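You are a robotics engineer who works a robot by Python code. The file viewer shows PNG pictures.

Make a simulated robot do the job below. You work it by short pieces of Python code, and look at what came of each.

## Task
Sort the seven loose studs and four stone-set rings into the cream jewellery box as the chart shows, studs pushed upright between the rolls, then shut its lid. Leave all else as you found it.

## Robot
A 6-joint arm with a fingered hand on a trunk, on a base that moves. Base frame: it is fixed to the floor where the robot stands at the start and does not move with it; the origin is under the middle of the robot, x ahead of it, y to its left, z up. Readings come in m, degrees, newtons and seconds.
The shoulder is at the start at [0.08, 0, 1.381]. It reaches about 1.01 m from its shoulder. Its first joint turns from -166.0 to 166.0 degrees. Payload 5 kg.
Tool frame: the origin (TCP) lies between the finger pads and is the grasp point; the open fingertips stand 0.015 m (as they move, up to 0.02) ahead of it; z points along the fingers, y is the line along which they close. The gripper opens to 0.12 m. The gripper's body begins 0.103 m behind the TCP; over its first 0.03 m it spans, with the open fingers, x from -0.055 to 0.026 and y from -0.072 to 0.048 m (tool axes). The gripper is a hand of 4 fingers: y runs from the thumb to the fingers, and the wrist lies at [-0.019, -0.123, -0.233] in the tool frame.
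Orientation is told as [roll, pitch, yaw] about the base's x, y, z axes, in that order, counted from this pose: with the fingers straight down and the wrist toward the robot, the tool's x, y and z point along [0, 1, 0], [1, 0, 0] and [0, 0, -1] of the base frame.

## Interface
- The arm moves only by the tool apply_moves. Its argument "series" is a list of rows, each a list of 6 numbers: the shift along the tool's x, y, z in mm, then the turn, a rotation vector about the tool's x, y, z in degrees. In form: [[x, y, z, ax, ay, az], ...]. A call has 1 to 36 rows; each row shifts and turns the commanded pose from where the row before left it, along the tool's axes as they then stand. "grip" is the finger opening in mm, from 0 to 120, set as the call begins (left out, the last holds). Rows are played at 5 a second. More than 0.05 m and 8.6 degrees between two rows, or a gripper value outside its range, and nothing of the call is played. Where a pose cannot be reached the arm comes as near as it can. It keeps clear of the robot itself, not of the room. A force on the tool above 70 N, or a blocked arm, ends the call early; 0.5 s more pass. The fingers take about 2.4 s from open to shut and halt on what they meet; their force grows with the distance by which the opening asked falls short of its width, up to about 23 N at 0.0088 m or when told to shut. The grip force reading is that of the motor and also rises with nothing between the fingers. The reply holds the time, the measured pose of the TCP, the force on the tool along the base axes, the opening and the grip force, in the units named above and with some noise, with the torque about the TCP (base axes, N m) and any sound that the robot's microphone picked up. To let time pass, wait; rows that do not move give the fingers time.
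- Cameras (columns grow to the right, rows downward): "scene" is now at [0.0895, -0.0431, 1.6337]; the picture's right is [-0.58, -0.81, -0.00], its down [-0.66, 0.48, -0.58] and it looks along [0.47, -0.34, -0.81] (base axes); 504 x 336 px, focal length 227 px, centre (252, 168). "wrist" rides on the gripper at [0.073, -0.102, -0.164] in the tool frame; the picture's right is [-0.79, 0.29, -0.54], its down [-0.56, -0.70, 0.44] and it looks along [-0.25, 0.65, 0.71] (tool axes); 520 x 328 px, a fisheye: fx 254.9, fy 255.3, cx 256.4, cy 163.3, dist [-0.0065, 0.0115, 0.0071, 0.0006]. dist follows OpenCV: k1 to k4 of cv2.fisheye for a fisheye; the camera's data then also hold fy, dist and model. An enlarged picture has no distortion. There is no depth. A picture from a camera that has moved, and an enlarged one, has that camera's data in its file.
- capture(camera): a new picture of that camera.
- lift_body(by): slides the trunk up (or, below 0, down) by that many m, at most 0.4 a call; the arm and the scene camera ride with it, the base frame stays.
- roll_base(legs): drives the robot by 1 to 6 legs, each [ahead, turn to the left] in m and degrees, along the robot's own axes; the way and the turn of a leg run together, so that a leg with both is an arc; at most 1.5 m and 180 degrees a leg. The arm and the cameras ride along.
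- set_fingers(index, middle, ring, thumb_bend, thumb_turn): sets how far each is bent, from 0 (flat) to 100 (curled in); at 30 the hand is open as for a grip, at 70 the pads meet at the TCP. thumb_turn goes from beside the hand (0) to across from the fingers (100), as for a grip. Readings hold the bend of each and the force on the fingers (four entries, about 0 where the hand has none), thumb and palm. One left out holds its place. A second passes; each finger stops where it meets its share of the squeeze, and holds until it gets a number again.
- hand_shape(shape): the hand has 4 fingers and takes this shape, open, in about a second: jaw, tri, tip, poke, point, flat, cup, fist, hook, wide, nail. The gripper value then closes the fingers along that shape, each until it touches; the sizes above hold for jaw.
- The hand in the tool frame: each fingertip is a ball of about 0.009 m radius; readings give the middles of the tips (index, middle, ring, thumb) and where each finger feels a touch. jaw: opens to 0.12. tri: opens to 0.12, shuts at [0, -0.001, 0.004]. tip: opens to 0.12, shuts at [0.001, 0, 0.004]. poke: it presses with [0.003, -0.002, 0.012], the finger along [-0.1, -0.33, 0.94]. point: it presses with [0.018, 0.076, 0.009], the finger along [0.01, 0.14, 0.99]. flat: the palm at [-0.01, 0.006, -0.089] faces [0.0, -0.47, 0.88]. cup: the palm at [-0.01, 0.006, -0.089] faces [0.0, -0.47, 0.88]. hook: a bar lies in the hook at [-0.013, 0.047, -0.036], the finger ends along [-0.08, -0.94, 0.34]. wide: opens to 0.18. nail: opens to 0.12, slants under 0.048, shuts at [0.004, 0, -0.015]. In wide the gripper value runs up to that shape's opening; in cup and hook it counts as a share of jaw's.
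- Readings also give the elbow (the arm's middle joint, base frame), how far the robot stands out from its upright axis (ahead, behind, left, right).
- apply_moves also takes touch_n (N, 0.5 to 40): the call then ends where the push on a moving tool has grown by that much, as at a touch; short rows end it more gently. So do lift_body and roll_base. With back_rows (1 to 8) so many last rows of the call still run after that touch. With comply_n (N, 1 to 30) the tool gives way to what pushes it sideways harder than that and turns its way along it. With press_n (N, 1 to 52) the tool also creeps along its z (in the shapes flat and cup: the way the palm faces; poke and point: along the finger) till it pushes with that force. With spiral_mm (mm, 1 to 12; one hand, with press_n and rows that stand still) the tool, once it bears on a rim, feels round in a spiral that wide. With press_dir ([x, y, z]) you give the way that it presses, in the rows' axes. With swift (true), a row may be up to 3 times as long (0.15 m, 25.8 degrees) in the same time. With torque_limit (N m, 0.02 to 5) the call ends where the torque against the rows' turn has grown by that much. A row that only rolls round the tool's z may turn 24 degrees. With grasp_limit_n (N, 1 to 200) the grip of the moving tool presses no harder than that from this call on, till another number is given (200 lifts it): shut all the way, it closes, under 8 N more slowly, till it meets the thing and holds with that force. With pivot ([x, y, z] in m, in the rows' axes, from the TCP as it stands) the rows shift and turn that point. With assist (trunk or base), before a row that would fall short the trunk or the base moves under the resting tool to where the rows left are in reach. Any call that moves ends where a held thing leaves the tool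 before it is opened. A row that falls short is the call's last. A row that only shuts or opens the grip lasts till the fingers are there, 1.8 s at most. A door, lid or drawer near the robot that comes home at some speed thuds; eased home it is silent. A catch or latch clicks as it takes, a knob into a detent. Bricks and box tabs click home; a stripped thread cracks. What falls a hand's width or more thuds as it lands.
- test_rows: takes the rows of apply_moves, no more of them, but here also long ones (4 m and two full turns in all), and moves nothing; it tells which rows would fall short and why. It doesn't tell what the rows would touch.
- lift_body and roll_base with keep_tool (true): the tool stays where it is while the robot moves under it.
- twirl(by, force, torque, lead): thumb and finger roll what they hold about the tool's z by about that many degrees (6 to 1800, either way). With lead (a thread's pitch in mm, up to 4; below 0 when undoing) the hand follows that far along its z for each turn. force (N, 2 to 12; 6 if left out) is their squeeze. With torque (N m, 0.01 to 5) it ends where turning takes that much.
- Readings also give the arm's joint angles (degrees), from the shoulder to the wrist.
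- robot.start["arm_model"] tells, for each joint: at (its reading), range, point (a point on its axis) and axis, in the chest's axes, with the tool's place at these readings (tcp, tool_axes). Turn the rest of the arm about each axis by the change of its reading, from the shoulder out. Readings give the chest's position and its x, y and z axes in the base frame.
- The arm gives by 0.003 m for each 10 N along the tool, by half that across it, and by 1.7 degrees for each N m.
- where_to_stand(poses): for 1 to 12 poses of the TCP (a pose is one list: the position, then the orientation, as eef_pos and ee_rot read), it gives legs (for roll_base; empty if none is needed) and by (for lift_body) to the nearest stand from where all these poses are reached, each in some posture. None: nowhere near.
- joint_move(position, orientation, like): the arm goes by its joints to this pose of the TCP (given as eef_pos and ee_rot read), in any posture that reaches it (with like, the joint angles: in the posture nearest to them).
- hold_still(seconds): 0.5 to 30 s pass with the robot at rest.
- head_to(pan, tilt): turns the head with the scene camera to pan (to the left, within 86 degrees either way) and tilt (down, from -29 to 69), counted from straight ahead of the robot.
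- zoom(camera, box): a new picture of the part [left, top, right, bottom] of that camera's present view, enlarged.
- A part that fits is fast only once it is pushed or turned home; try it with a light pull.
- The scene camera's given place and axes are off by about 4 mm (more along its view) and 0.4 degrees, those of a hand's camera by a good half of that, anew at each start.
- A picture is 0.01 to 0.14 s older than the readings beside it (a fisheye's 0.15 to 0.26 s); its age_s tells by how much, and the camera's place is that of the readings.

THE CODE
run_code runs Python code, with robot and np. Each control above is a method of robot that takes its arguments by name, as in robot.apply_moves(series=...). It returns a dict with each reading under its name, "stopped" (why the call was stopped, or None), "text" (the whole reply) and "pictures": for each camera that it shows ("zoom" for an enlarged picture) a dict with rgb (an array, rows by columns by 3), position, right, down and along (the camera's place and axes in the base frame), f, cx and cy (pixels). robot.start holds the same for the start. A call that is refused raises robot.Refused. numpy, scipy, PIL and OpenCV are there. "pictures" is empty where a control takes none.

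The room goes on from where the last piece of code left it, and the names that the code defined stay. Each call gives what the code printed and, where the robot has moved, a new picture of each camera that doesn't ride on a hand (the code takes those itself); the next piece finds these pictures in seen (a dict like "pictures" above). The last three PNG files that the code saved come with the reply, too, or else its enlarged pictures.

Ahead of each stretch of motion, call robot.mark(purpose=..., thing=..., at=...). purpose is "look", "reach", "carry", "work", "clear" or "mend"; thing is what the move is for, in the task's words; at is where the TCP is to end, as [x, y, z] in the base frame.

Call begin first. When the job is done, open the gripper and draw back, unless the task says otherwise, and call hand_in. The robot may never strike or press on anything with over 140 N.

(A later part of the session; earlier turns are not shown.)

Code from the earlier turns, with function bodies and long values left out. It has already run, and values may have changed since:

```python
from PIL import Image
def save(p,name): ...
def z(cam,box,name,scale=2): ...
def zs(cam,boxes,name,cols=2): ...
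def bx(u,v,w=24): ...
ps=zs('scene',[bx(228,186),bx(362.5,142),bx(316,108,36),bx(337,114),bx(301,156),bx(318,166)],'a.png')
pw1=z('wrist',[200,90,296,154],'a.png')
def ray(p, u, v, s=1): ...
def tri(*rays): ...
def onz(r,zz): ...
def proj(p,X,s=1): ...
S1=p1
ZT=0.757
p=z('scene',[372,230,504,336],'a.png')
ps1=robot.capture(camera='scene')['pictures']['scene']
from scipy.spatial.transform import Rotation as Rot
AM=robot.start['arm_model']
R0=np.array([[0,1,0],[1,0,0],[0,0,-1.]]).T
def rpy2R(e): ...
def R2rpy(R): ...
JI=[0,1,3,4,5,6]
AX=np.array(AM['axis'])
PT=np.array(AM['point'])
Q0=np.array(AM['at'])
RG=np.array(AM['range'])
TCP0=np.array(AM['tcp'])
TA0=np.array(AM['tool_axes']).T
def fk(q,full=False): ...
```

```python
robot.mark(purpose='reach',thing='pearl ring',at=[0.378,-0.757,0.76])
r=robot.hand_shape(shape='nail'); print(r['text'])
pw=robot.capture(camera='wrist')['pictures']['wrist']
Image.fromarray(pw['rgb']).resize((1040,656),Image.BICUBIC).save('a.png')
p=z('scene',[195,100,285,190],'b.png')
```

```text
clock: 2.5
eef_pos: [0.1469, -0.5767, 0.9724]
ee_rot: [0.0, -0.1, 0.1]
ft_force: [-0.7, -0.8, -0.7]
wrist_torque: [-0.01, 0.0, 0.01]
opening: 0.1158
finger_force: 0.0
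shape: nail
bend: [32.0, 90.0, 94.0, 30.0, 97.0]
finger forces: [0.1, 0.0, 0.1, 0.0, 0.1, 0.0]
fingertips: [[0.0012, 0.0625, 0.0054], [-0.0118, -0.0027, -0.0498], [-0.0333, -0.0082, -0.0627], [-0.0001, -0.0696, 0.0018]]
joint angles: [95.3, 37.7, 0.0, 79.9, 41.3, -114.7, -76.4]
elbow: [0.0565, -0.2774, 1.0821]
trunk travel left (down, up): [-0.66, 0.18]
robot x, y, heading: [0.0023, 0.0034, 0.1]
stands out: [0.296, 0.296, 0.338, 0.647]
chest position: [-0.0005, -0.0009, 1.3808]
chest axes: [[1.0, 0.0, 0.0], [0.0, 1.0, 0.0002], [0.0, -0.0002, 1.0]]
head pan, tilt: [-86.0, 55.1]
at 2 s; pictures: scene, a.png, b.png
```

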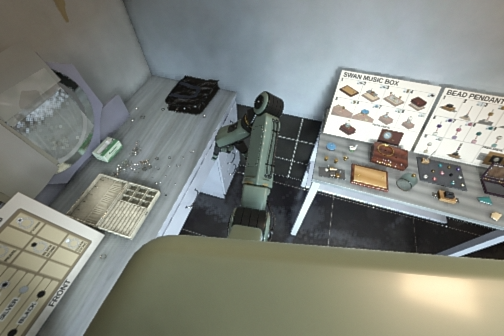

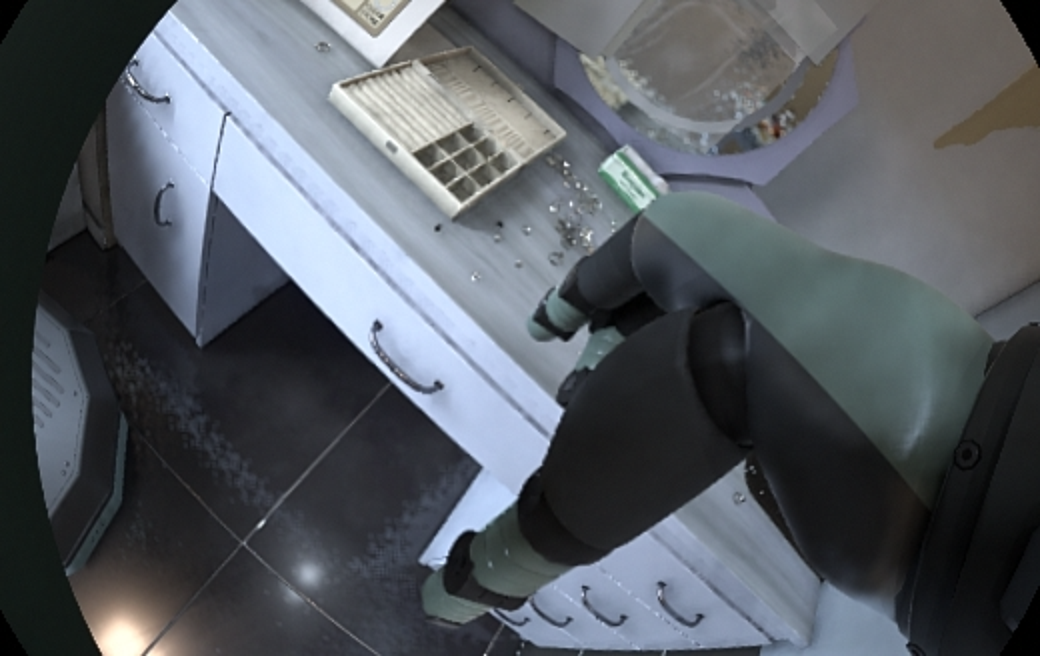

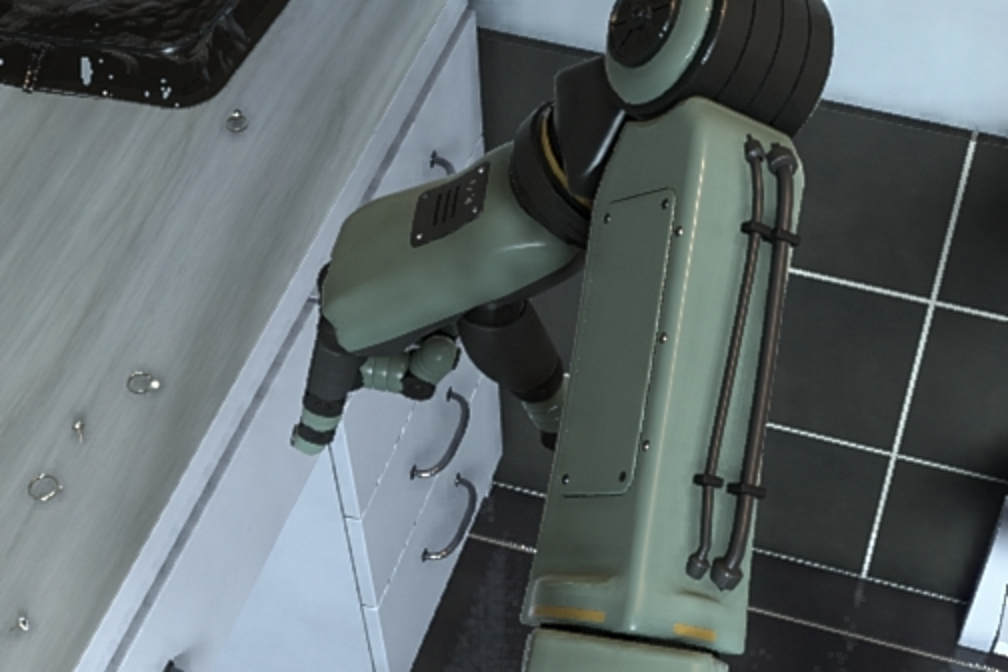

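```python
WT=None
def Rz(a): return Rot.from_euler('z',a,degrees=True).as_matrix()
def Rt(yaw,tilt,lean=0):
    # tilt>0: tool z swings toward tool +x (the -x side gets lower); lean about tool x
    return Rz(yaw)@R0@Rot.from_euler('y',tilt,degrees=True).as_matrix()@Rot.from_euler('x',lean,degrees=True).as_matrix()
p0_,R0_,pts=fk([0]*7,True)
WT=R0_.T@(pts[4]-p0_); print(WT)
L1=np.hypot(0.0386,0.4071);L2=np.hypot(0.0387,0.34);A1=np.arctan2(0.0386,0.4071);A2=np.arctan2(-0.0387,0.34)
def rv(a,ang): return Rot.from_rotvec(np.array(a,float)*ang).as_matrix()
def ik(P,R):
    # chest frame; returns list of solutions
    W=P+R@WT-np.array([0.08,0.0003,0])
    q1=-np.arctan2(W[1],W[0]); rr=np.hypot(W[0],W[1]); d=np.hypot(rr,W[2])
    if d>L1+L2: return []
    phi=np.arctan2(rr,-W[2])
    b1=np.arccos((L1**2+d*d-L2**2)/(2*L1*d)); b2=np.arccos((L2**2+d*d-L1**2)/(2*L2*d))
    q2=phi-b1-A1; q4=phi+b2-A2-q2
    Rf=rv([0,0,-1],q1)@rv([0,-1,0],q2+q4)
    M=Rf.T@R@R0_.T
    out=[]
    e=Rot.from_matrix(M).as_euler('ZYZ')
    for a,b,c in (e,(e[0]+np.pi,-e[1],e[2]+np.pi)):
        q=np.degrees([q1,q2,0,q4,-a,-b*S6,-c]); q=(q+180)%360-180; out.append(q)
    return out
S6=1
print(ik(*fk(Q0)),Q0)
```

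```text
[-0.0194 -0.123  -0.233 ]
[array([  95.2621,   37.7054,    0.    ,   79.8837,   41.2636, -114.7693,  -76.428 ]), array([  95.2621,   37.7054,    0.    ,   79.8837, -138.7364,  114.7693,  103.572 ])] [  95.26   37.69    0.     79.88   41.25 -114.75  -76.43]
at 2 s; pictures: none, as the robot has not moved
```

```python
def ikb(P,R,base,chz):
    x,y,h=base; Rb=Rz(h)
    s=ik(Rb.T@(np.array(P)-np.array([x,y,chz])),Rb.T@R)
    return s
def okq(q): return all(RG[j][0]<=q[j]<=RG[j][1] for j in JI)
studs={'blackA':([0.436,-0.512],-55),'blackB':([0.499,-0.568],178),'silverA':([0.477,-0.575],12),'silverB':([0.464,-0.61],-6),'haloA':([0.409,-0.573],15),'haloB':([0.467,-0.66],-55),'crystal':([0.412,-0.72],112)}
for base,chz in [((0.04,-0.30,-40),1.38),((0.04,-0.30,-40),1.45),((0.07,-0.35,-60),1.42)]:
    print('---',base,chz)
    def show(n,P,R):
        s=ikb(P,R,base,chz)
        print(n,[ (np.round(q[JI]).astype(int).tolist()) for q in s if okq(q)] or ('X',np.round(s[0][JI]) if s else None))
    for n,(P,h) in studs.items():
        show(n+' o2',P+[0.75],Rt(h-90,33)); show(n+' o1',P+[0.75],Rt(h+90,-40))
    for n,P in [('s8L',[0.52,-0.35,0.765]),('s8R',[0.505,-0.415,0.765]),('s2R',[0.595,-0.435,0.765])]:
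        for yaw in (77,-13,-103): show(n+' o2 %d'%yaw,P,Rt(yaw,-35))
        for yaw in (77,-13,-103): show(n+' o1 %d'%yaw,P,Rt(yaw,28))
    show('bring',[0.3635,-1.01,0.75],Rt(-70,0)); show('pearl',[0.378,-0.757,0.75],Rt(-40,0)); show('comp',[0.58,-0.52,0.78],Rt(-13,0)); show('lid',[0.77,-0.48,0.77],Rt(-13,0))
```

```text
--- (0.04, -0.3, -40) 1.38
blackA o2 [[-44, -3, 94, -46, -107, 153], [-44, -3, 94, 134, 107, -27]]
blackA o1 [[-2, -25, 113, 36, -46, -102], [-2, -25, 113, -144, 46, 78]]
blackB o2 ('X', None)
blackB o1 [[-30, 26, 54, -45, -109, 64], [-30, 26, 54, 135, 109, -116]]
silverA o2 [[-8, -18, 107, -11, -42, 62]]
silverA o1 [[14, 12, 77, 49, -109, -162], [14, 12, 77, -131, 109, 18]]
silverB o2 [[-12, -16, 105, -31, -51, 91], [-12, -16, 105, 149, 51, -89]]
silverB o1 [[20, 7, 83, 52, -100, -153], [20, 7, 83, -128, 100, 27]]
haloA o2 [[6, -26, 112, 8, -39, 37]]
haloA o1 ('X', array([  21.,    7.,   82.,   46., -117., -168.]))
haloB o2 [[-23, 3, 86, -48, -91, 139], [-23, 3, 86, 132, 91, -41]]
haloB o1 [[15, -7, 99, 44, -60, -116], [15, -7, 99, -136, 60, 64]]
crystal o2 [[25, 44, 21, 39, -95, -83], [25, 44, 21, -141, 95, 97]]
crystal o1 ('X', None)
s8L o2 77 [[-22, -13, 108, 43, -70, -113], [-22, -13, 108, -137, 70, 67]]
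s8L o2 -13 [[-64, -4, 99, -47, -82, 26], [-64, -4, 99, 133, 82, -154]]
s8L o2 -103 ('X', array([ -50.,   30.,   53.,  -28., -125.,   93.]))
s8L o1 77 [[-24, 24, 63, 39, -111, -77], [-24, 24, 63, -141, 111, 103]]
s8L o1 -13 [[-21, -13, 108, 30, -60, -4]]
s8L o1 -103 [[-65, -3, 98, -45, -98, 132], [-65, -3, 98, 135, 98, -48]]
s8R o2 77 [[-9, -11, 106, 47, -79, -122], [-9, -11, 106, -133, 79, 58]]
s8R o2 -13 [[-54, -9, 104, -45, -75, 19], [-54, -9, 104, 135, 75, -161]]
s8R o2 -103 ('X', array([ -43.,   26.,   60.,  -33., -124.,   85.]))
s8R o1 77 [[-17, 25, 61, 35, -115, -84], [-17, 25, 61, -145, 115, 96]]
s8R o1 -13 [[-8, -11, 106, 37, -67, -16], [-8, -11, 106, -143, 67, 164]]
s8R o1 -103 [[-55, -9, 103, -45, -91, 126], [-55, -9, 103, 135, 91, -54]]
s2R o2 77 [[-13, 2, 94, 46, -76, -119], [-13, 2, 94, -134, 76, 61]]
s2R o2 -13 [[-48, 3, 92, -43, -70, 15], [-48, 3, 92, 137, 70, -165]]
s2R o2 -103 ('X', None)
s2R o1 77 ('X', None)
s2R o1 -13 [[-13, 1, 93, 35, -64, -12], [-13, 1, 93, -145, 64, 168]]
s2R o1 -103 [[-49, 3, 91, -44, -86, 122], [-49, 3, 91, 136, 86, -58]]
bring [[30, 33, 51, 0, -47, 0]]
pearl [[24, 0, 98, 15, -64, -26]]
comp [[-16, 1, 102, 7, -67, -12]]
lid [[-28, 27, 65, 0, -54, 1]]
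--- (0.04, -0.3, -40) 1.45
blackA o2 [[-44, -1, 80, -44, -99, 162], [-44, -1, 80, 136, 99, -18]]
blackA o1 [[-2, -23, 99, 44, -37, -113], [-2, -23, 99, -136, 37, 67]]
blackB o2 ('X', None)
blackB o1 [[-30, 36, 25, -42, -94, 78], [-30, 36, 25, 138, 94, -102]]
silverA o2 [[-8, -16, 93, -14, -30, 66]]
silverA o1 [[14, 15, 60, -134, 100, 8]]
silverB o2 [[-12, -14, 92, -38, -41, 101], [-12, -14, 92, 142, 41, -79]]
silverB o1 [[20, 9, 68, 50, -92, -162], [20, 9, 68, -130, 92, 18]]
haloA o2 [[6, -23, 98, 10, -28, 34]]
haloA o1 [[21, 10, 67, -137, 108, 2]]
haloB o2 [[-23, 6, 71, -48, -83, 148], [-23, 6, 71, 132, 83, -32]]
haloB o1 [[15, -5, 85, 50, -52, -126], [15, -5, 85, -130, 52, 54]]
crystal o2 ('X', None)
crystal o1 ('X', None)
s8L o2 77 [[-22, -11, 95, 47, -62, -122], [-22, -11, 95, -133, 62, 58]]
s8L o2 -13 [[-64, -2, 86, -49, -74, 35], [-64, -2, 86, 131, 74, -145]]
s8L o2 -103 [[-50, 38, 25, -23, -107, 103], [-50, 38, 25, 157, 107, -77]]
s8L o1 77 [[-24, 28, 43, 36, -99, -87], [-24, 28, 43, -144, 99, 93]]
s8L o1 -13 [[-21, -12, 94, 35, -50, -12], [-21, -12, 94, -145, 50, 168]]
s8L o1 -103 [[-65, -2, 85, -45, -89, 141], [-65, -2, 85, 135, 89, -39]]
s8R o2 77 [[-9, -9, 93, 49, -71, -131], [-9, -9, 93, -131, 71, 49]]
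s8R o2 -13 [[-54, -7, 91, -48, -67, 28], [-54, -7, 91, 132, 67, -152]]
s8R o2 -103 [[-43, 31, 40, -29, -110, 94], [-43, 31, 40, 151, 110, -86]]
s8R o1 77 [[-17, 30, 39, 33, -101, -93], [-17, 30, 39, -147, 101, 87]]
s8R o1 -13 [[-8, -10, 93, 41, -58, -24], [-8, -10, 93, -139, 58, 156]]
s8R o1 -103 [[-55, -7, 90, -46, -83, 134], [-55, -7, 90, 134, 83, -46]]
s2R o2 77 [[-13, 3, 80, 48, -68, -129], [-13, 3, 80, -132, 68, 51]]
s2R o2 -13 [[-48, 5, 78, -47, -62, 25], [-48, 5, 78, 133, 62, -155]]
s2R o2 -103 ('X', None)
s2R o1 77 ('X', None)
s2R o1 -13 [[-13, 3, 80, 39, -55, -20], [-13, 3, 80, -141, 55, 160]]
s2R o1 -103 [[-49, 5, 77, -46, -77, 130], [-49, 5, 77, 134, 77, -50]]
bring [[30, 42, 20, 0, -26, 0]]
pearl [[24, 1, 85, 18, -53, -30], [24, 1, 85, -162, 53, 150]]
comp [[-16, 1, 90, 8, -55, -14]]
lid [[-28, 29, 48, -1, -40, 1]]
--- (0.07, -0.35, -60) 1.42
blackA o2 [[-75, -2, 86, -41, -110, 167], [-75, -2, 86, 139, 110, -13]]
blackA o1 [[-40, -30, 108, 24, -29, -84], [-40, -30, 108, -156, 29, 96]]
blackB o2 ('X', None)
blackB o1 [[-57, 26, 48, -40, -108, 74], [-57, 26, 48, 140, 108, -106]]
silverA o2 [[-42, -22, 103, -29, -39, 87], [-42, -22, 103, 151, 39, -93]]
silverA o1 [[-11, 4, 80, 49, -102, -162], [-11, 4, 80, -131, 102, 18]]
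silverB o2 [[-47, -20, 101, -43, -53, 112], [-47, -20, 101, 137, 53, -68]]
silverB o1 [[-5, -1, 86, 52, -94, -154], [-5, -1, 86, -128, 94, 26]]
haloA o2 [[-31, -31, 107, -15, -30, 67]]
haloA o1 [[-3, -1, 85, 46, -111, -169], [-3, -1, 85, -134, 111, 11]]
haloB o2 [[-52, 1, 82, -47, -94, 150], [-52, 1, 82, 133, 94, -30]]
haloB o1 [[-12, -15, 98, 45, -50, -116], [-12, -15, 98, -135, 50, 64]]
crystal o2 [[3, 28, 43, 40, -99, -78], [3, 28, 43, -140, 99, 102]]
crystal o1 ('X', None)
s8L o2 77 [[-55, -15, 103, 40, -56, -108], [-55, -15, 103, -140, 56, 72]]
s8L o2 -13 [[-94, 0, 88, -49, -85, 38], [-94, 0, 88, 131, 85, -142]]
s8L o2 -103 ('X', array([ -76.,   35.,   38.,  -20., -118.,  105.]))
s8L o1 77 [[-51, 21, 60, 40, -102, -75], [-51, 21, 60, -140, 102, 105]]
s8L o1 -13 [[-54, -16, 103, 24, -47, 7]]
s8L o1 -103 [[-95, 1, 87, -44, -100, 144], [-95, 1, 87, 136, 100, -36]]
s8R o2 77 [[-41, -15, 103, 45, -66, -120], [-41, -15, 103, -135, 66, 60]]
s8R o2 -13 [[-86, -6, 95, -48, -79, 32], [-86, -6, 95, 132, 79, -148]]
s8R o2 -103 ('X', array([ -70.,   27.,   50.,  -26., -120.,   97.]))
s8R o1 77 [[-44, 21, 60, 37, -107, -81], [-44, 21, 60, -143, 107, 99]]
s8R o1 -13 [[-40, -16, 103, 34, -54, -10], [-40, -16, 103, -146, 54, 170]]
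s8R o1 -103 [[-87, -6, 94, -45, -94, 138], [-87, -6, 94, 135, 94, -42]]
s2R o2 77 [[-42, -3, 92, 45, -65, -117], [-42, -3, 92, -135, 65, 63]]
s2R o2 -13 [[-78, 5, 83, -47, -72, 28], [-78, 5, 83, 133, 72, -152]]
s2R o2 -103 ('X', None)
s2R o1 77 ('X', None)
s2R o1 -13 [[-42, -3, 91, 32, -54, -7]]
s2R o1 -103 [[-79, 5, 82, -45, -88, 133], [-79, 5, 82, 135, 88, -47]]
bring [[8, 21, 63, -1, -47, 2]]
pearl [[0, -9, 100, 14, -57, -23]]
comp [[-45, -3, 100, 1, -60, -2]]
lid [[-54, 24, 62, -6, -50, 10]]
at 2 s; pictures: none, as the robot has not moved
```

```python
cur=robot.start
def pose(r): return np.array(r['eef_pos']),rpy2R(r['ee_rot'])
def row(Pa,Ra,Pb,Rb): return list(np.r_[Ra.T@(np.array(Pb)-Pa)*1000,Rot.from_matrix(Ra.T@Rb).as_rotvec(degrees=True)])
Pc,Rc=pose(cur)
def testq(qs):
    rows=[];Pa,Ra=Pc,Rc
    for q in qs:
        P,R=fk(q);P=P+[0,0,1.3808]; rows.append(row(Pa,Ra,P,R));Pa,Ra=P,R
    return robot.test_rows(series=rows)
for q1 in (0,-40,40):
  for q2 in (0,-10,-20,-30):
    qe=np.array([q1,q2,0,105,0,-45,0.])
    qs=[Q0+(qe-Q0)*t for t in np.linspace(0.1,1,10)]
    print(q1,q2,testq(qs)['text'][:300])
```

```text
0 0 every row is in reach
fingertips at the last pose, as now bent (base frame): [[0.723, 0.02, 0.876], [0.641, 0.007, 0.901], [0.631, -0.014, 0.911], [0.599, 0.019, 0.827]]
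0 -10 every row is in reach
fingertips at the last pose, as now bent (base frame): [[0.625, 0.02, 0.773], [0.549, 0.007, 0.812], [0.541, -0.014, 0.823], [0.495, 0.019, 0.746]]
0 -20 would fall short: row 10 (row 10: the arm would meet the robot's body; short by 0.034 m and 2.0 degrees; the last pose is in reach with the trunk moved by 0.1 m; with assist the robot looks for a place from which the rows are in reach)
fingertips at the last pose, as now bent (base frame): [[0.512, 
0 -30 would fall short: row 9, 10 (row 9: the arm would meet the robot's body; short by 0.061 m and 4.0 degrees; no clear posture reaches the last pose from here; it does with the base -0.1 m ahead and 0.0 to the left; it does with the tool turned by [0.0, 30.0, 0.0] degrees about the base axes; with assi
-40 0 every row is in reach
fingertips at the last pose, as now bent (base frame): [[0.56, 0.427, 0.876], [0.505, 0.365, 0.901], [0.512, 0.342, 0.911], [0.466, 0.347, 0.827]]
-40 -10 every row is in reach
fingertips at the last pose, as now bent (base frame): [[0.486, 0.365, 0.773], [0.435, 0.306, 0.812], [0.443, 0.285, 0.823], [0.386, 0.281, 0.746]]
-40 -20 would fall short: row 10 (row 10: the arm would meet the robot's body; short by 0.054 m and 5.0 degrees; the last pose is in reach with the trunk moved by 0.1 m; with assist the robot looks for a place from which the rows are in reach)
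fingertips at the last pose, as now bent (base frame): [[0.398, 
-40 -30 would fall short: row 9, 10 (row 9: the arm would meet the robot's body; short by 0.075 m and 6.0 degrees; no clear posture reaches the last pose from here; it does with the base 0.1 m ahead and 0.0 to the left; it does with the tool turned by [-1.0, -15.0, 1.0] degrees about the base axes; with ass
40 0 every row is in reach
fingertips at the last pose, as now bent (base frame): [[0.585, -0.397, 0.876], [0.514, -0.354, 0.901], [0.493, -0.364, 0.911], [0.49, -0.318, 0.827]]
40 -10 every row is in reach
fingertips at the last pose, as now bent (base frame): [[0.511, -0.335, 0.773], [0.444, -0.295, 0.812], [0.424, -0.306, 0.824], [0.41, -0.252, 0.746]]
40 -20 would fall short: row 10 (row 10: the arm would meet the robot's body; short by 0.014 m and 1.0 degrees; the last pose is in reach with the trunk moved by 0.1 m; with assist the robot looks for a place from which the rows are in reach)
fingertips at the last pose, as now bent (base frame): [[0.424, 
40 -30 would fall short: row 9, 10 (row 9: the arm would meet the robot's body; short by 0.023 m and 1.0 degrees; no clear posture reaches the last pose from here; it does with the base 0.1 m ahead and 0.0 to the left; it does with the tool turned by [11.0, -10.0, -2.0] degrees about the base axes; with as
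at 2 s; pictures: scene
```

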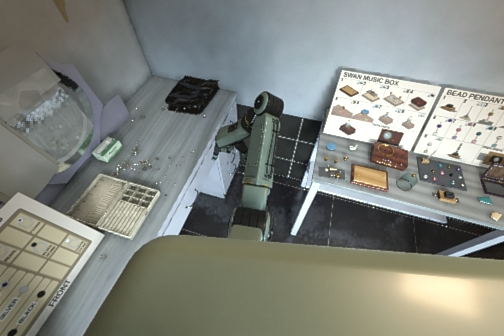

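```python
for q1 in (-90,-70,-55,-20,20):
  res=[]
  for q2 in (-12,-16,-20,-25,-30):
    qe=np.array([q1,q2,0,100,0,-45,0.])
    qs=[Q0+(qe-Q0)*t for t in np.linspace(0.1,1,10)]
    res.append((q2,testq(qs)['text'][:5]))
  print(q1,res)
def margin(P,R,base,chz):
    s=ikb(P,R,base,chz)
    if not s: return -50
    q=s[0]
    return min(q[1]+13,115-abs(q[5]),q[3]-10)
poses={}
for n,(P,h) in studs.items(): poses[n]=[(P+[0.75],Rt(h-90,33))] if n!='blackB' else [(P+[0.75],Rt(h+90,-40))]
for n,P in [('s8L',[0.52,-0.35,0.765]),('s8R',[0.505,-0.415,0.765]),('s2R',[0.595,-0.435,0.765])]:
    poses[n]=[(P,Rt(77,-35))]
poses['s8o1']=[([0.505,-0.415,0.765],Rt(-103,28))]
poses['bring']=[([0.3635,-1.01,0.75],Rt(-70,0))]
poses['lid']=[([0.77,-0.48,0.77],Rt(-13,0))]
out=[]
for x in (-0.06,-0.03,0,0.03,0.06):
  for y in (-0.2,-0.25,-0.3,-0.35):
    for h in (-30,-60,-85):
      if np.hypot(x+0.21,y+0.64)<0.39: continue
      ms={n:max(margin(P,R,(x,y,h),cz) for P,R in v for cz in (1.25,1.3,1.35,1.4,1.45)) for n,v in poses.items()}
      out.append((min(ms.values()),x,y,h,{k:int(v) for k,v in ms.items()}))
for o in sorted(out,key=lambda o:-o[0])[:8]: print(o)
```

```text
-90 [(-12, 'every'), (-16, 'every'), (-20, 'every'), (-25, 'every'), (-30, 'every')]
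-70 [(-12, 'every'), (-16, 'every'), (-20, 'every'), (-25, 'every'), (-30, 'would')]
-55 [(-12, 'every'), (-16, 'every'), (-20, 'every'), (-25, 'would'), (-30, 'would')]
-20 [(-12, 'every'), (-16, 'every'), (-20, 'would'), (-25, 'would'), (-30, 'would')]
20 [(-12, 'every'), (-16, 'every'), (-20, 'would'), (-25, 'would'), (-30, 'would')]
(np.float64(5.005132319878058), -0.03, -0.25, -85, {'blackA': 23, 'blackB': 5, 'silverA': 13, 'silverB': 16, 'haloA': 5, 'haloB': 30, 'crystal': 6, 's8L': 20, 's8R': 21, 's2R': 36, 's8o1': 22, 'bring': 40, 'lid': 31})
(np.float64(2.180738346660604), -0.03, -0.25, -60, {'blackA': 22, 'blackB': 7, 'silverA': 10, 'silverB': 12, 'haloA': 2, 'haloB': 35, 'crystal': 11, 's8L': 17, 's8R': 18, 's2R': 31, 's8o1': 17, 'bring': 42, 'lid': 45})
(np.float64(1.6673922889612243), 0, -0.25, -85, {'blackA': 21, 'blackB': 7, 'silverA': 9, 'silverB': 12, 'haloA': 1, 'haloB': 35, 'crystal': 10, 's8L': 17, 's8R': 18, 's2R': 31, 's8o1': 18, 'bring': 45, 'lid': 44})
(np.float64(0.31371654532466664), 0.06, -0.2, -85, {'blackA': 16, 'blackB': 11, 'silverA': 6, 'silverB': 8, 'haloA': 0, 'haloB': 28, 'crystal': 5, 's8L': 12, 's8R': 15, 's2R': 26, 's8o1': 10, 'bring': 37, 'lid': 48})
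(np.float64(-0.9212494493944234), 0, -0.25, -30, {'blackA': 16, 'blackB': 12, 'silverA': 5, 'silverB': 7, 'haloA': 0, 'haloB': 27, 'crystal': 7, 's8L': 11, 's8R': 14, 's2R': 24, 's8o1': 10, 'bring': 41, 'lid': 47})
(np.float64(-0.9842649051118997), 0, -0.25, -60, {'blackA': 20, 'blackB': 11, 'silverA': 6, 'silverB': 8, 'haloA': 0, 'haloB': 30, 'crystal': 6, 's8L': 13, 's8R': 15, 's2R': 26, 's8o1': 13, 'bring': 47, 'lid': 48})
(np.float64(-1.1176814927884777), 0.06, -0.2, -60, {'blackA': 12, 'blackB': 18, 'silverA': 4, 'silverB': 5, 'haloA': -1, 'haloB': 24, 'crystal': 8, 's8L': 8, 's8R': 12, 's2R': 22, 's8o1': 6, 'bring': 37, 'lid': 43})
(np.float64(-1.5835977628584033), 0.03, -0.25, -85, {'blackA': 19, 'blackB': 11, 'silverA': 6, 'silverB': 8, 'haloA': -1, 'haloB': 30, 'crystal': 15, 's8L': 13, 's8R': 14, 's2R': 26, 's8o1': 13, 'bring': 50, 'lid': 47})
at 2 s; pictures: scene
```

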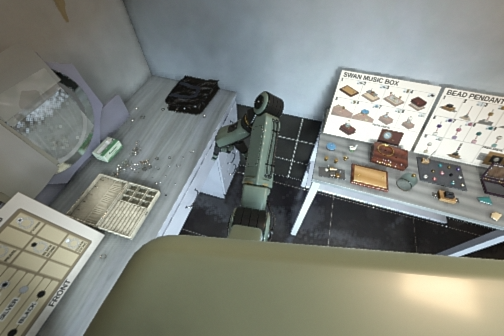

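```python
for n,a,b in [('flower',(299,159),(289,133)),('clear',(536,297),(555,320)),('pearl',(807,257),(827,277))]:
    A=onz(ray(S1,*a,2),ZT+0.001);B=onz(ray(S1,*b,2),ZT+0.003);d=B-A; print(n,A,d,np.degrees(np.arctan2(d[1],d[0])))
pb=ps[1];A=onz(ray(pb,930-504,177),ZT+0.001);B=onz(ray(pb,946-504,160),ZT+0.003);d=B-A; print('black',A,d,np.degrees(np.arctan2(d[1],d[0])))
print(np.linalg.norm(onz(ray(S1,506,297,2),ZT)-onz(ray(S1,566,297,2),ZT)))
from scipy.spatial.transform import Slerp
CMD=[Pc.copy(),Rc.copy()]
def path(way,start=None,step=0.04,ang=7.5):
    # way: list of (P,R[,step]); gives list of poses
    Pa,Ra=start or CMD; out=[]
    for w in way:
        Pb,Rb=np.array(w[0],float),w[1]; s=w[2] if len(w)>2 else step
        a=Rot.from_matrix(Ra.T@Rb).as_rotvec()
        n=max(1,int(np.ceil(max(np.linalg.norm(Pb-Pa)/s,np.degrees(np.linalg.norm(a))/ang)-1e-6)))
        for k in range(1,n+1): out.append((Pa+(Pb-Pa)*k/n,Ra@Rot.from_rotvec(a*k/n).as_matrix()))
        Pa,Ra=Pb,Rb
    return out
def torows(ps_,start=None):
    Pa,Ra=start or CMD; rows=[]
    for P,R in ps_: rows.append([float(v) for v in row(Pa,Ra,P,R)]);Pa,Ra=P,R
    return rows
pp=path([([0.36,-0.66,0.92],Rt(-50,0))])
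print(len(pp),robot.test_rows(series=torows(pp))['text'])
for base in [(0,0,0),(0,0,-40),(0,0,-80),(0.045,-0.256,-80)]: print(ikb(*pp[-1],base,1.3808)[0])
```

```text
flower [ 0.5115 -0.6448  0.758 ] [ 0.0097 -0.0038  0.002 ] -21.208084354950888
clear [ 0.4203 -0.6693  0.758 ] [-0.0113  0.0031  0.002 ] 164.56359667767322
pearl [ 0.3781 -0.7571  0.758 ] [-0.0105  0.0026  0.002 ] 166.25117432737412
black [ 0.3621 -1.0081  0.758 ] [ 0.001  -0.0081  0.002 ] -83.06199789669382
0.02044433571661904
7 every row is in reach
fingertips at the last pose, as now bent (base frame): [[0.402, -0.708, 0.914], [0.35, -0.666, 0.969], [0.33, -0.675, 0.982], [0.316, -0.607, 0.917]]
[ 72.1689  36.6643   0.      72.6123  13.6202 -74.785  -21.6721]
[ 28.7822  30.4052   0.      83.7436  11.3986 -78.8602 -17.4337]
[-16.7618  29.5751   0.      85.1778   8.0902 -78.6008 -12.258 ]
[-30.3522  -1.4024   0.     129.6585  -0.2045 -91.2527   0.2684]
at 2 s; pictures: scene
```

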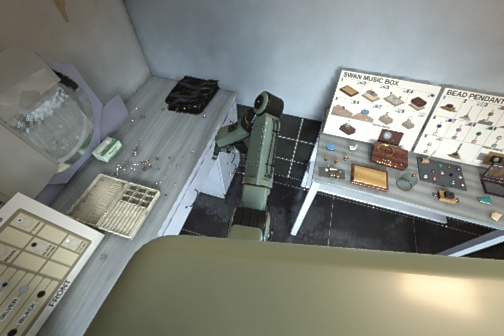

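```python
LOG=[]
def brief(r):
    print('t',r['clock'],'pos',r['eef_pos'],'rot',r['ee_rot'],'F',r['ft_force'],'open',r['opening'],'gf',r['finger_force'],'ff',r['finger forces'],'stop',r['stopped'])
    print('  tips',r['fingertips'][0],r['fingertips'][3],'q',r['joint angles'],'chz',r['chest position'][2])
    ex=[l for l in r['text'].split('\n') if l.split(':')[0] not in robot.start]
    if ex: print('  ',ex)
def sync(r):
    CMD[0],CMD[1]=pose(r)
def go(way,still=0,quiet=False,step=0.04,ang=7.5,**kw):
    global cur
    pp=path(way,step=step,ang=ang); rows=torows(pp)+[[0]*6]*still
    r=robot.apply_moves(series=rows,**kw); cur=r; LOG.append(r)
    CMD[0],CMD[1]=pp[-1][0].copy(),pp[-1][1].copy()
    if r['stopped'] or 'press_n' in kw or 'comply_n' in kw or 'short' in r['text']: sync(r)
    if not quiet: brief(r)
    return r
robot.mark(purpose='reach',thing='pearl ring',at=[0.37,-0.70,0.90])
pp=path([([0.37,-0.70,0.90],Rt(-90,0))])
for base in [(0,0,0),(0,0,-40),(0,0,-80),(0.045,-0.256,-80)]: print(ikb(*pp[-1],base,1.3808)[0])
r=go([([0.37,-0.70,0.90],Rt(-90,0))],grip=32)
r=robot.roll_base(legs=[[0,-80],[0.26,0]],keep_tool=True); cur=r; print(r['text']); sync(r)
r=robot.head_to(pan=50,tilt=58)
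pw=robot.capture(camera='wrist')['pictures']['wrist']
Image.fromarray(pw['rgb']).resize((1040,656),Image.BICUBIC).save('a.png')
```

```text
[ 64.8869  41.1673   0.      60.9041 -15.9233 -68.5328  26.473 ]
[ 21.1963  34.7984   0.      72.5559 -17.4961 -74.618   28.4765]
[-24.0243  34.9797   0.      72.2319 -20.2931 -76.0983  33.3986]
[-40.2575   4.9578   0.     118.3662 -27.7695 -96.7254  40.3048]
t 5.6 pos [0.3719, -0.7016, 0.8986] rot [0.0, -0.1, -90.1] F [0.0, -0.5, -0.4] open 0.0322 gf 0.0 ff [0.0, 0.0, 0.1, 0.0, 0.0, 0.1] stop None
  tips [0.0039, 0.0249, -0.0154] [0.0035, -0.026, -0.0165] q [64.8, 41.5, 0.0, 60.2, -16.1, -68.2, 26.8] chz 1.3808
   ["joints allow a turn about the tool's z of: [40.0, -70.0]"]
clock: 22.6
eef_pos: [0.3738, -0.7062, 0.8981]
ee_rot: [-0.4, -0.1, -89.9]
ft_force: [0.5, -0.5, 0.4]
wrist_torque: [0.01, 0.05, 0.02]
opening: 0.0322
finger_force: 0.0
shape: nail
bend: [71.0, 93.0, 95.0, 48.0, 100.0]
finger forces: [0.1, 0.0, 0.0, 0.0, 0.1, 0.0]
fingertips: [[0.0039, 0.0249, -0.0154], [-0.0119, -0.0042, -0.0561], [-0.0325, -0.0078, -0.0652], [0.0035, -0.026, -0.0165]]
joint angles: [-40.2, 5.3, 0.0, 117.8, -28.1, -96.7, 40.2]
elbow: [0.119, -0.3859, 0.9823]
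trunk travel left (down, up): [-0.66, 0.18]
robot x, y, heading: [0.0499, -0.2622, -79.9]
stands out: [0.573, 0.296, 0.355, 0.338]
chest position: [0.0465, -0.2616, 1.3807]
chest axes: [[0.1785, -0.9839, -0.0005], [0.9839, 0.1785, -0.0001], [0.0002, -0.0004, 1.0]]
head pan, tilt: [-86.0, 55.1]
at 25 s; pictures: scene, a.png
```

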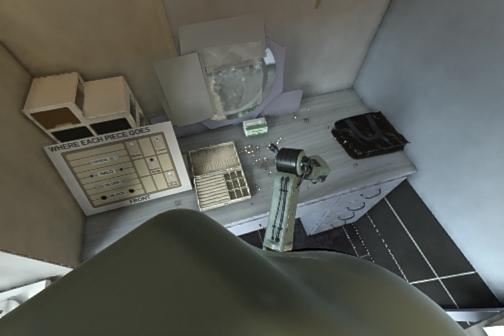

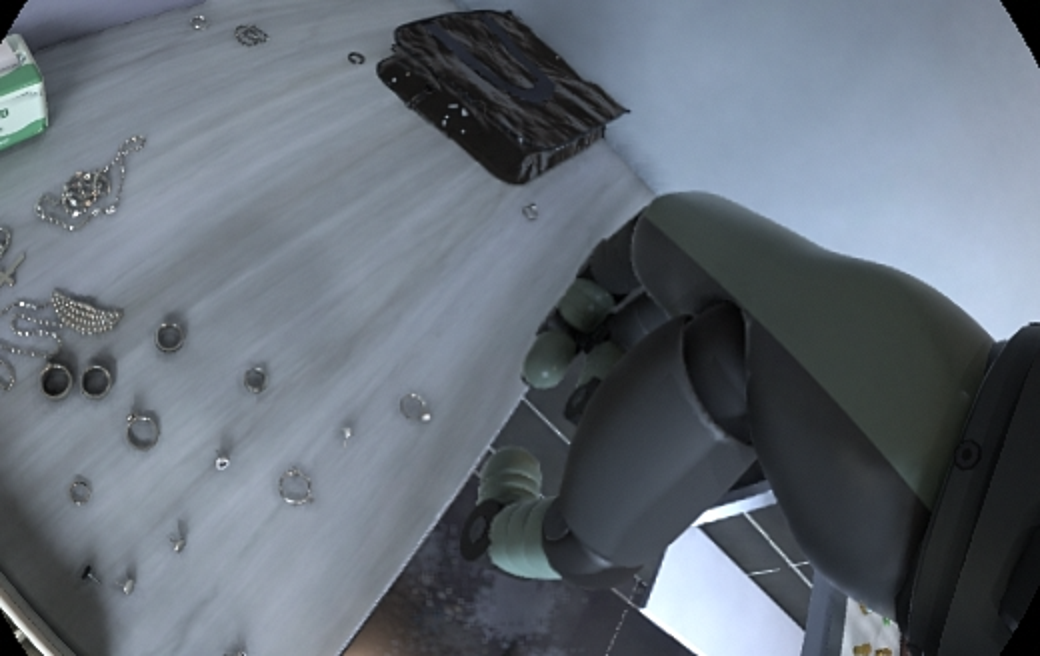

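```python
pf=z('wrist',[215,160,325,290],'a.png')
pA=z('wrist',[125,180,225,270],'b.png')
pB=z('wrist',[30,195,130,305],'c.png')
for p in (pf,pA,pB): print({k:v for k,v in p.items() if k!='rgb'})
```

```text
{'position': array([ 0.4487, -0.6046,  1.0631]), 'right': array([-0.7845, -0.2875,  0.5495]), 'down': array([-0.564 ,  0.6993, -0.4391]), 'along': array([-0.2581, -0.6544, -0.7108]), 'f': 911.9, 'cx': 203.9, 'cy': 11.7, 'age_s': 0.2}
{'position': array([ 0.4487, -0.6046,  1.0631]), 'right': array([-0.7845, -0.2875,  0.5495]), 'down': array([-0.564 ,  0.6993, -0.4391]), 'along': array([-0.2581, -0.6544, -0.7108]), 'f': 1076.6, 'cx': 653.6, 'cy': -40.7, 'age_s': 0.2}
{'position': array([ 0.4487, -0.6046,  1.0631]), 'right': array([-0.7845, -0.2875,  0.5495]), 'down': array([-0.564 ,  0.6993, -0.4391]), 'along': array([-0.2581, -0.6544, -0.7108]), 'f': 596.1, 'cx': 844.4, 'cy': -44.7, 'age_s': 0.2}
at 25 s; pictures: a.png, b.png, c.png
```

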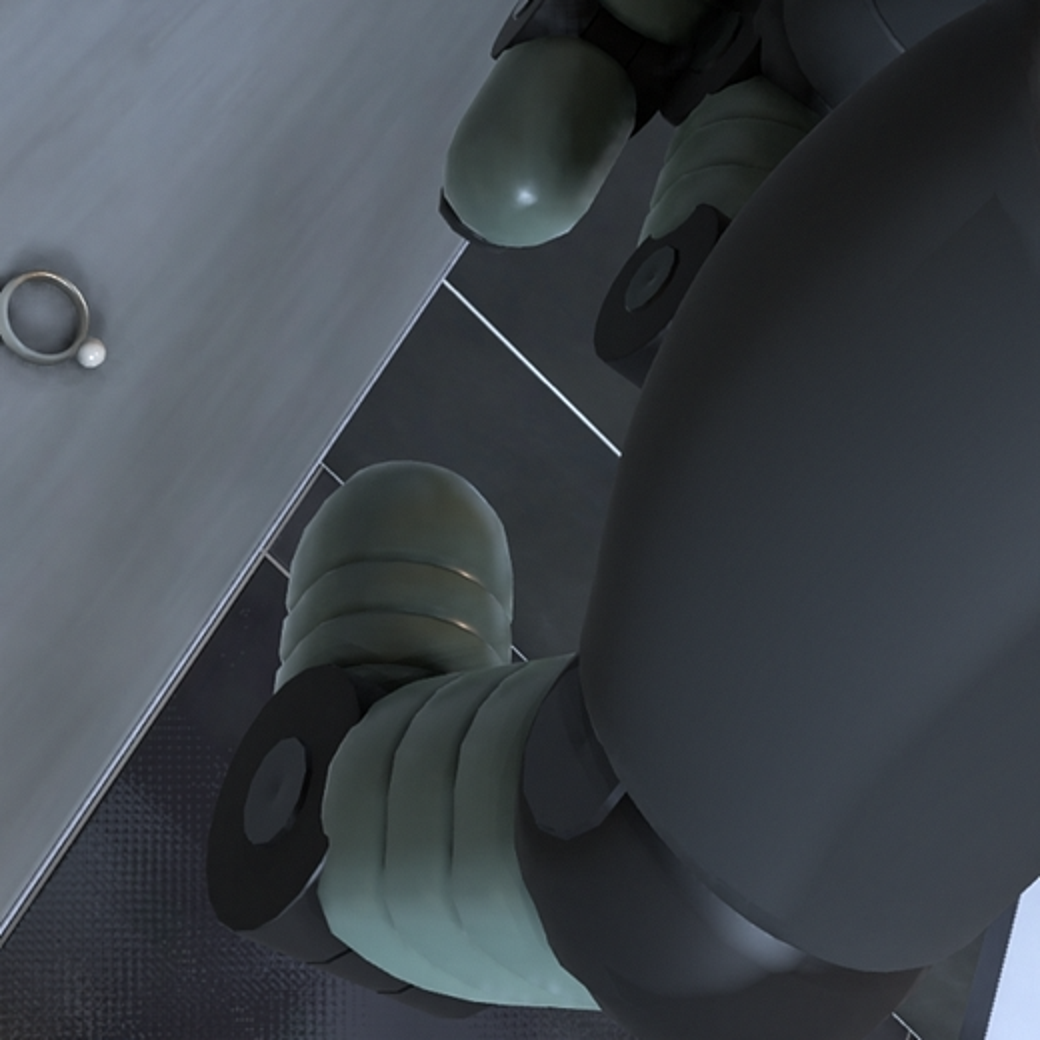

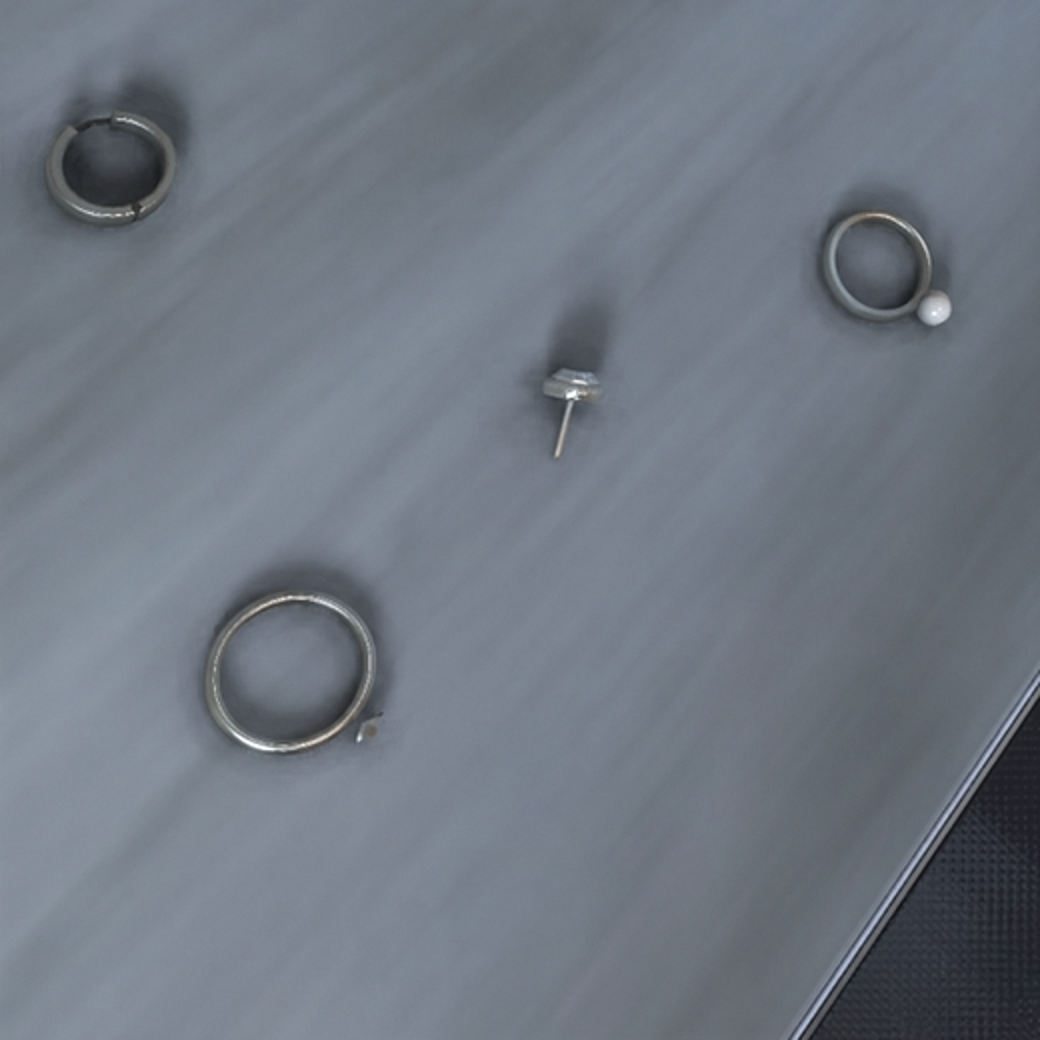

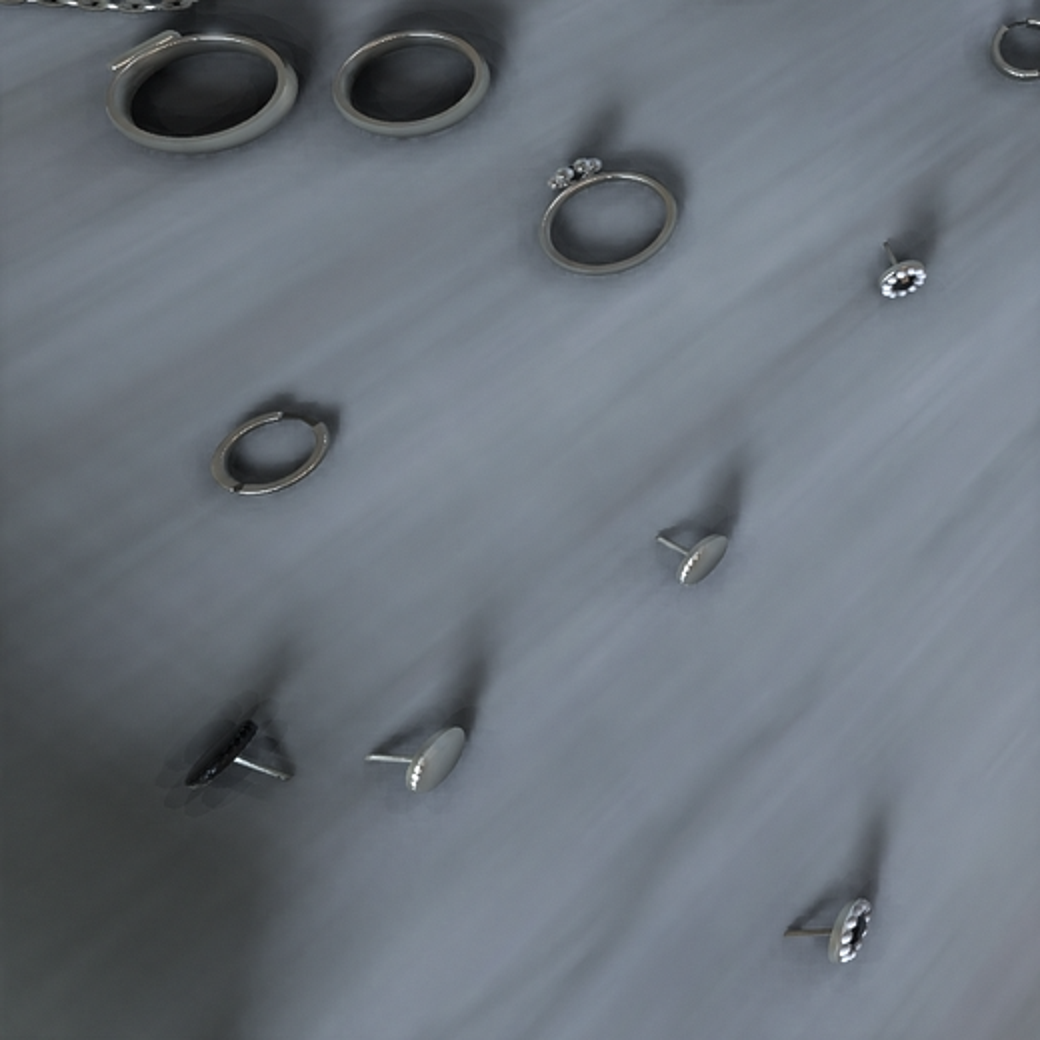

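```python
import cv2
from PIL import ImageDraw
for n,a,b in [('blackB',(546,431),(222,754)),('blackBtip',(524,463),(290,777)),('silverA',(539,514),(436,759)),('silverB',(650,646),(703,559)),('haloA',(423,710),(854,930)),('haloAtip',(415,682),(785,933)),('hoop',(689,463),(270,453)),('flower',(843,617),(608,223))]:
    print(n,*tri(ray(pw1,*a,2),ray(pB,*b,2)))
def fproj(p,X):
    d=np.array(X)-p['position']; x,y,zc=d@p['right'],d@p['down'],d@p['along']
    if 'dist' not in p: return np.array([p['cx']+p['f']*x/zc,p['cy']+p['f']*y/zc])
    rr=np.hypot(x,y); th=np.arctan2(rr,zc); k=p['dist']
    td=th*(1+k[0]*th**2+k[1]*th**4+k[2]*th**6+k[3]*th**8)
    return np.array([p['cx']+p['f']*td*x/rr,p['cy']+p['fy']*td*y/rr])
def zoomat(X,cam='wrist',w=60,full=None):
    full=full or robot.capture(camera=cam)['pictures'][cam]
    u,v=fproj(full,X); H,W=full['rgb'].shape[:2]
    u=np.clip(u,w/2,W-w/2);v=np.clip(v,w/2,H-w/2)
    return robot.zoom(camera=cam,box=[float(u-w/2),float(v-w/2),float(u+w/2),float(v+w/2)])['pictures']['zoom']
def ortho(p,C,half=0.02,px=500,ex=(0,-1,0),ey=(-1,0,0),grid=0.005,gain=1.0):
    # picture right = ex, picture down = ey, centre C
    ex=np.array(ex,float);ey=np.array(ey,float);C=np.array(C,float)
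    g=(np.arange(px)+0.5)/px*2*half-half
    X=C+g[None,:,None]*ex+g[:,None,None]*ey-p['position']
    zc=X@p['along'];u=p['cx']+p['f']*(X@p['right'])/zc-0.5;v=p['cy']+p['f']*(X@p['down'])/zc-0.5
    im=cv2.remap(p['rgb'],u.astype('f4'),v.astype('f4'),cv2.INTER_CUBIC)
    im=Image.fromarray(np.clip(im*gain,0,255).astype('u1'));d=ImageDraw.Draw(im)
    if grid:
        n=int(half/grid)
        for i in range(-n,n+1):
            for j in range(-n,n+1):
                a=px/2+i*grid/half*px/2;b=px/2+j*grid/half*px/2; s=4 if i==j==0 else 1
                d.line([a-s,b,a+s,b],fill=(255,0,0));d.line([a,b-s,a,b+s],fill=(255,0,0))
    return im
def sheet(ims,name,cols=2):
    ims=[Image.fromarray(i['rgb']) if isinstance(i,dict) else i for i in ims]
    w=max(i.width for i in ims);h=max(i.height for i in ims);rows=(len(ims)+cols-1)//cols
    M=Image.new('RGB',(w*min(cols,len(ims)),h*rows))
    for k,i in enumerate(ims): M.paste(i,((k%cols)*w,(k//cols)*h))
    M.save(name)
for n,a in [('pearl',(877,265)),('clear',(291,671)),('crystal',(573,388))]: print(n,onz(ray(pA,*a,2),0.7585))
r=cur; Pm,Rm=pose(r)
for k in (0,3): print(proj(pf,Pm+Rm@np.array(r['fingertips'][k]),2))
```

```text
blackB [ 0.5023 -0.5714  0.7665] [0.0007706686120986703, 0.0007706686120985511]
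blackBtip [ 0.4937 -0.5711  0.7628] [0.0008412771367210339, 0.0008412771367209688]
silverA [ 0.479  -0.5785  0.7664] [0.00087057721047606, 0.0008705772104761025]
silverB [ 0.4662 -0.6131  0.7665] [0.0008070860033853465, 0.0008070860033851196]
haloA [ 0.4101 -0.5761  0.7673] [0.0006004764616450324, 0.0006004764616449131]
haloAtip [ 0.4192 -0.5727  0.7632] [0.0006930267086034449, 0.0006930267086033177]
hoop [ 0.5288 -0.6045  0.763 ] [0.0010550888972881618, 0.0010550888972882437]
flower [ 0.5175 -0.6532  0.7636] [0.0010099919009167134, 0.001009991900916642]
pearl [ 0.383  -0.7702  0.7585]
clear [ 0.4257 -0.679   0.7585]
crystal [ 0.4139 -0.7284  0.7585]
[493.4948 174.7041]
[366.2091 576.6984]
at 25 s; pictures: none, as the robot has not moved
```

```python
ZT=0.762
VIEWS={}
OBS=[]
def obs(p,name,u,v,s=1): OBS.append((name,{k:v_ for k,v_ in p.items() if k!='rgb'},u/s,v/s))
for n,b in [('blackB',(222,754)),('blackBtip',(290,777)),('silverA',(436,759)),('silverB',(703,559)),('haloA',(854,930)),('haloAtip',(785,933)),('hoop',(270,453)),('flower',(608,223)),('haloB',(903,279)),('haloBtip',(886,242)),('silverAtip',(367,758)),('silverBtip',(657,537))]: obs(pB,n,*b,2)
for n,b in [('pearlring',(877,265)),('pearl',(934,308)),('clear',(291,671)),('crystal',(573,388)),('crystaltip',(556,457)),('hoop2',(112,168))]: obs(pA,n,*b,2)
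for n,a in [('blackB',(546,431)),('blackBtip',(524,463)),('silverA',(539,514)),('silverB',(650,646)),('haloA',(423,710)),('haloAtip',(415,682)),('hoop',(689,463)),('flower',(843,617)),('blackA',(220,445)),('blackAtip',(250,471))]: obs(pw1,n,*a,2)
PIN=np.array([0.0037,-0.0005,-0.016])
def at(X,R,pin=None): return (np.array(X)-R@(PIN if pin is None else pin),R)
C=onz(ray(pA,877,265,2),ZT+0.0015);D=onz(ray(pA,934,308,2),ZT+0.003)-C;print(C,np.degrees(np.arctan2(D[1],D[0])))
Rg=Rt(-104,0)
robot.mark(purpose='reach',thing='pearl ring',at=list(at([C[0],C[1],ZT+0.009],Rg)[0]))
r=go([at([C[0]-0.002,C[1],ZT+0.04],Rg)],still=2,step=0.03)
pw=robot.capture(camera='wrist')['pictures']['wrist']
Image.fromarray(pw['rgb']).resize((1040,656),Image.BICUBIC).save('a.png')
pf2=z('wrist',[205,160,315,290],'b.png')
```

```text
[ 0.3841 -0.7675  0.7635] 170.1072088295996
t 26.8 pos [0.3769, -0.7663, 0.7853] rot [0.1, 0.2, -103.8] F [0.2, 0.5, 0.6] open 0.0322 gf 0.1 ff [0.0, 0.0, 0.0, 0.0, 0.1, 0.0] stop None
  tips [0.0039, 0.0249, -0.0154] [0.0035, -0.026, -0.0165] q [-36.7, 9.4, 0.0, 92.6, -31.8, -83.1, 59.4] chz 1.3802
   ['mean force: [0.19, -0.53, -0.42]', "joints allow a turn about the tool's z of: [70.0, -220.0]"]
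at 27 s; pictures: scene, a.png, b.png
```

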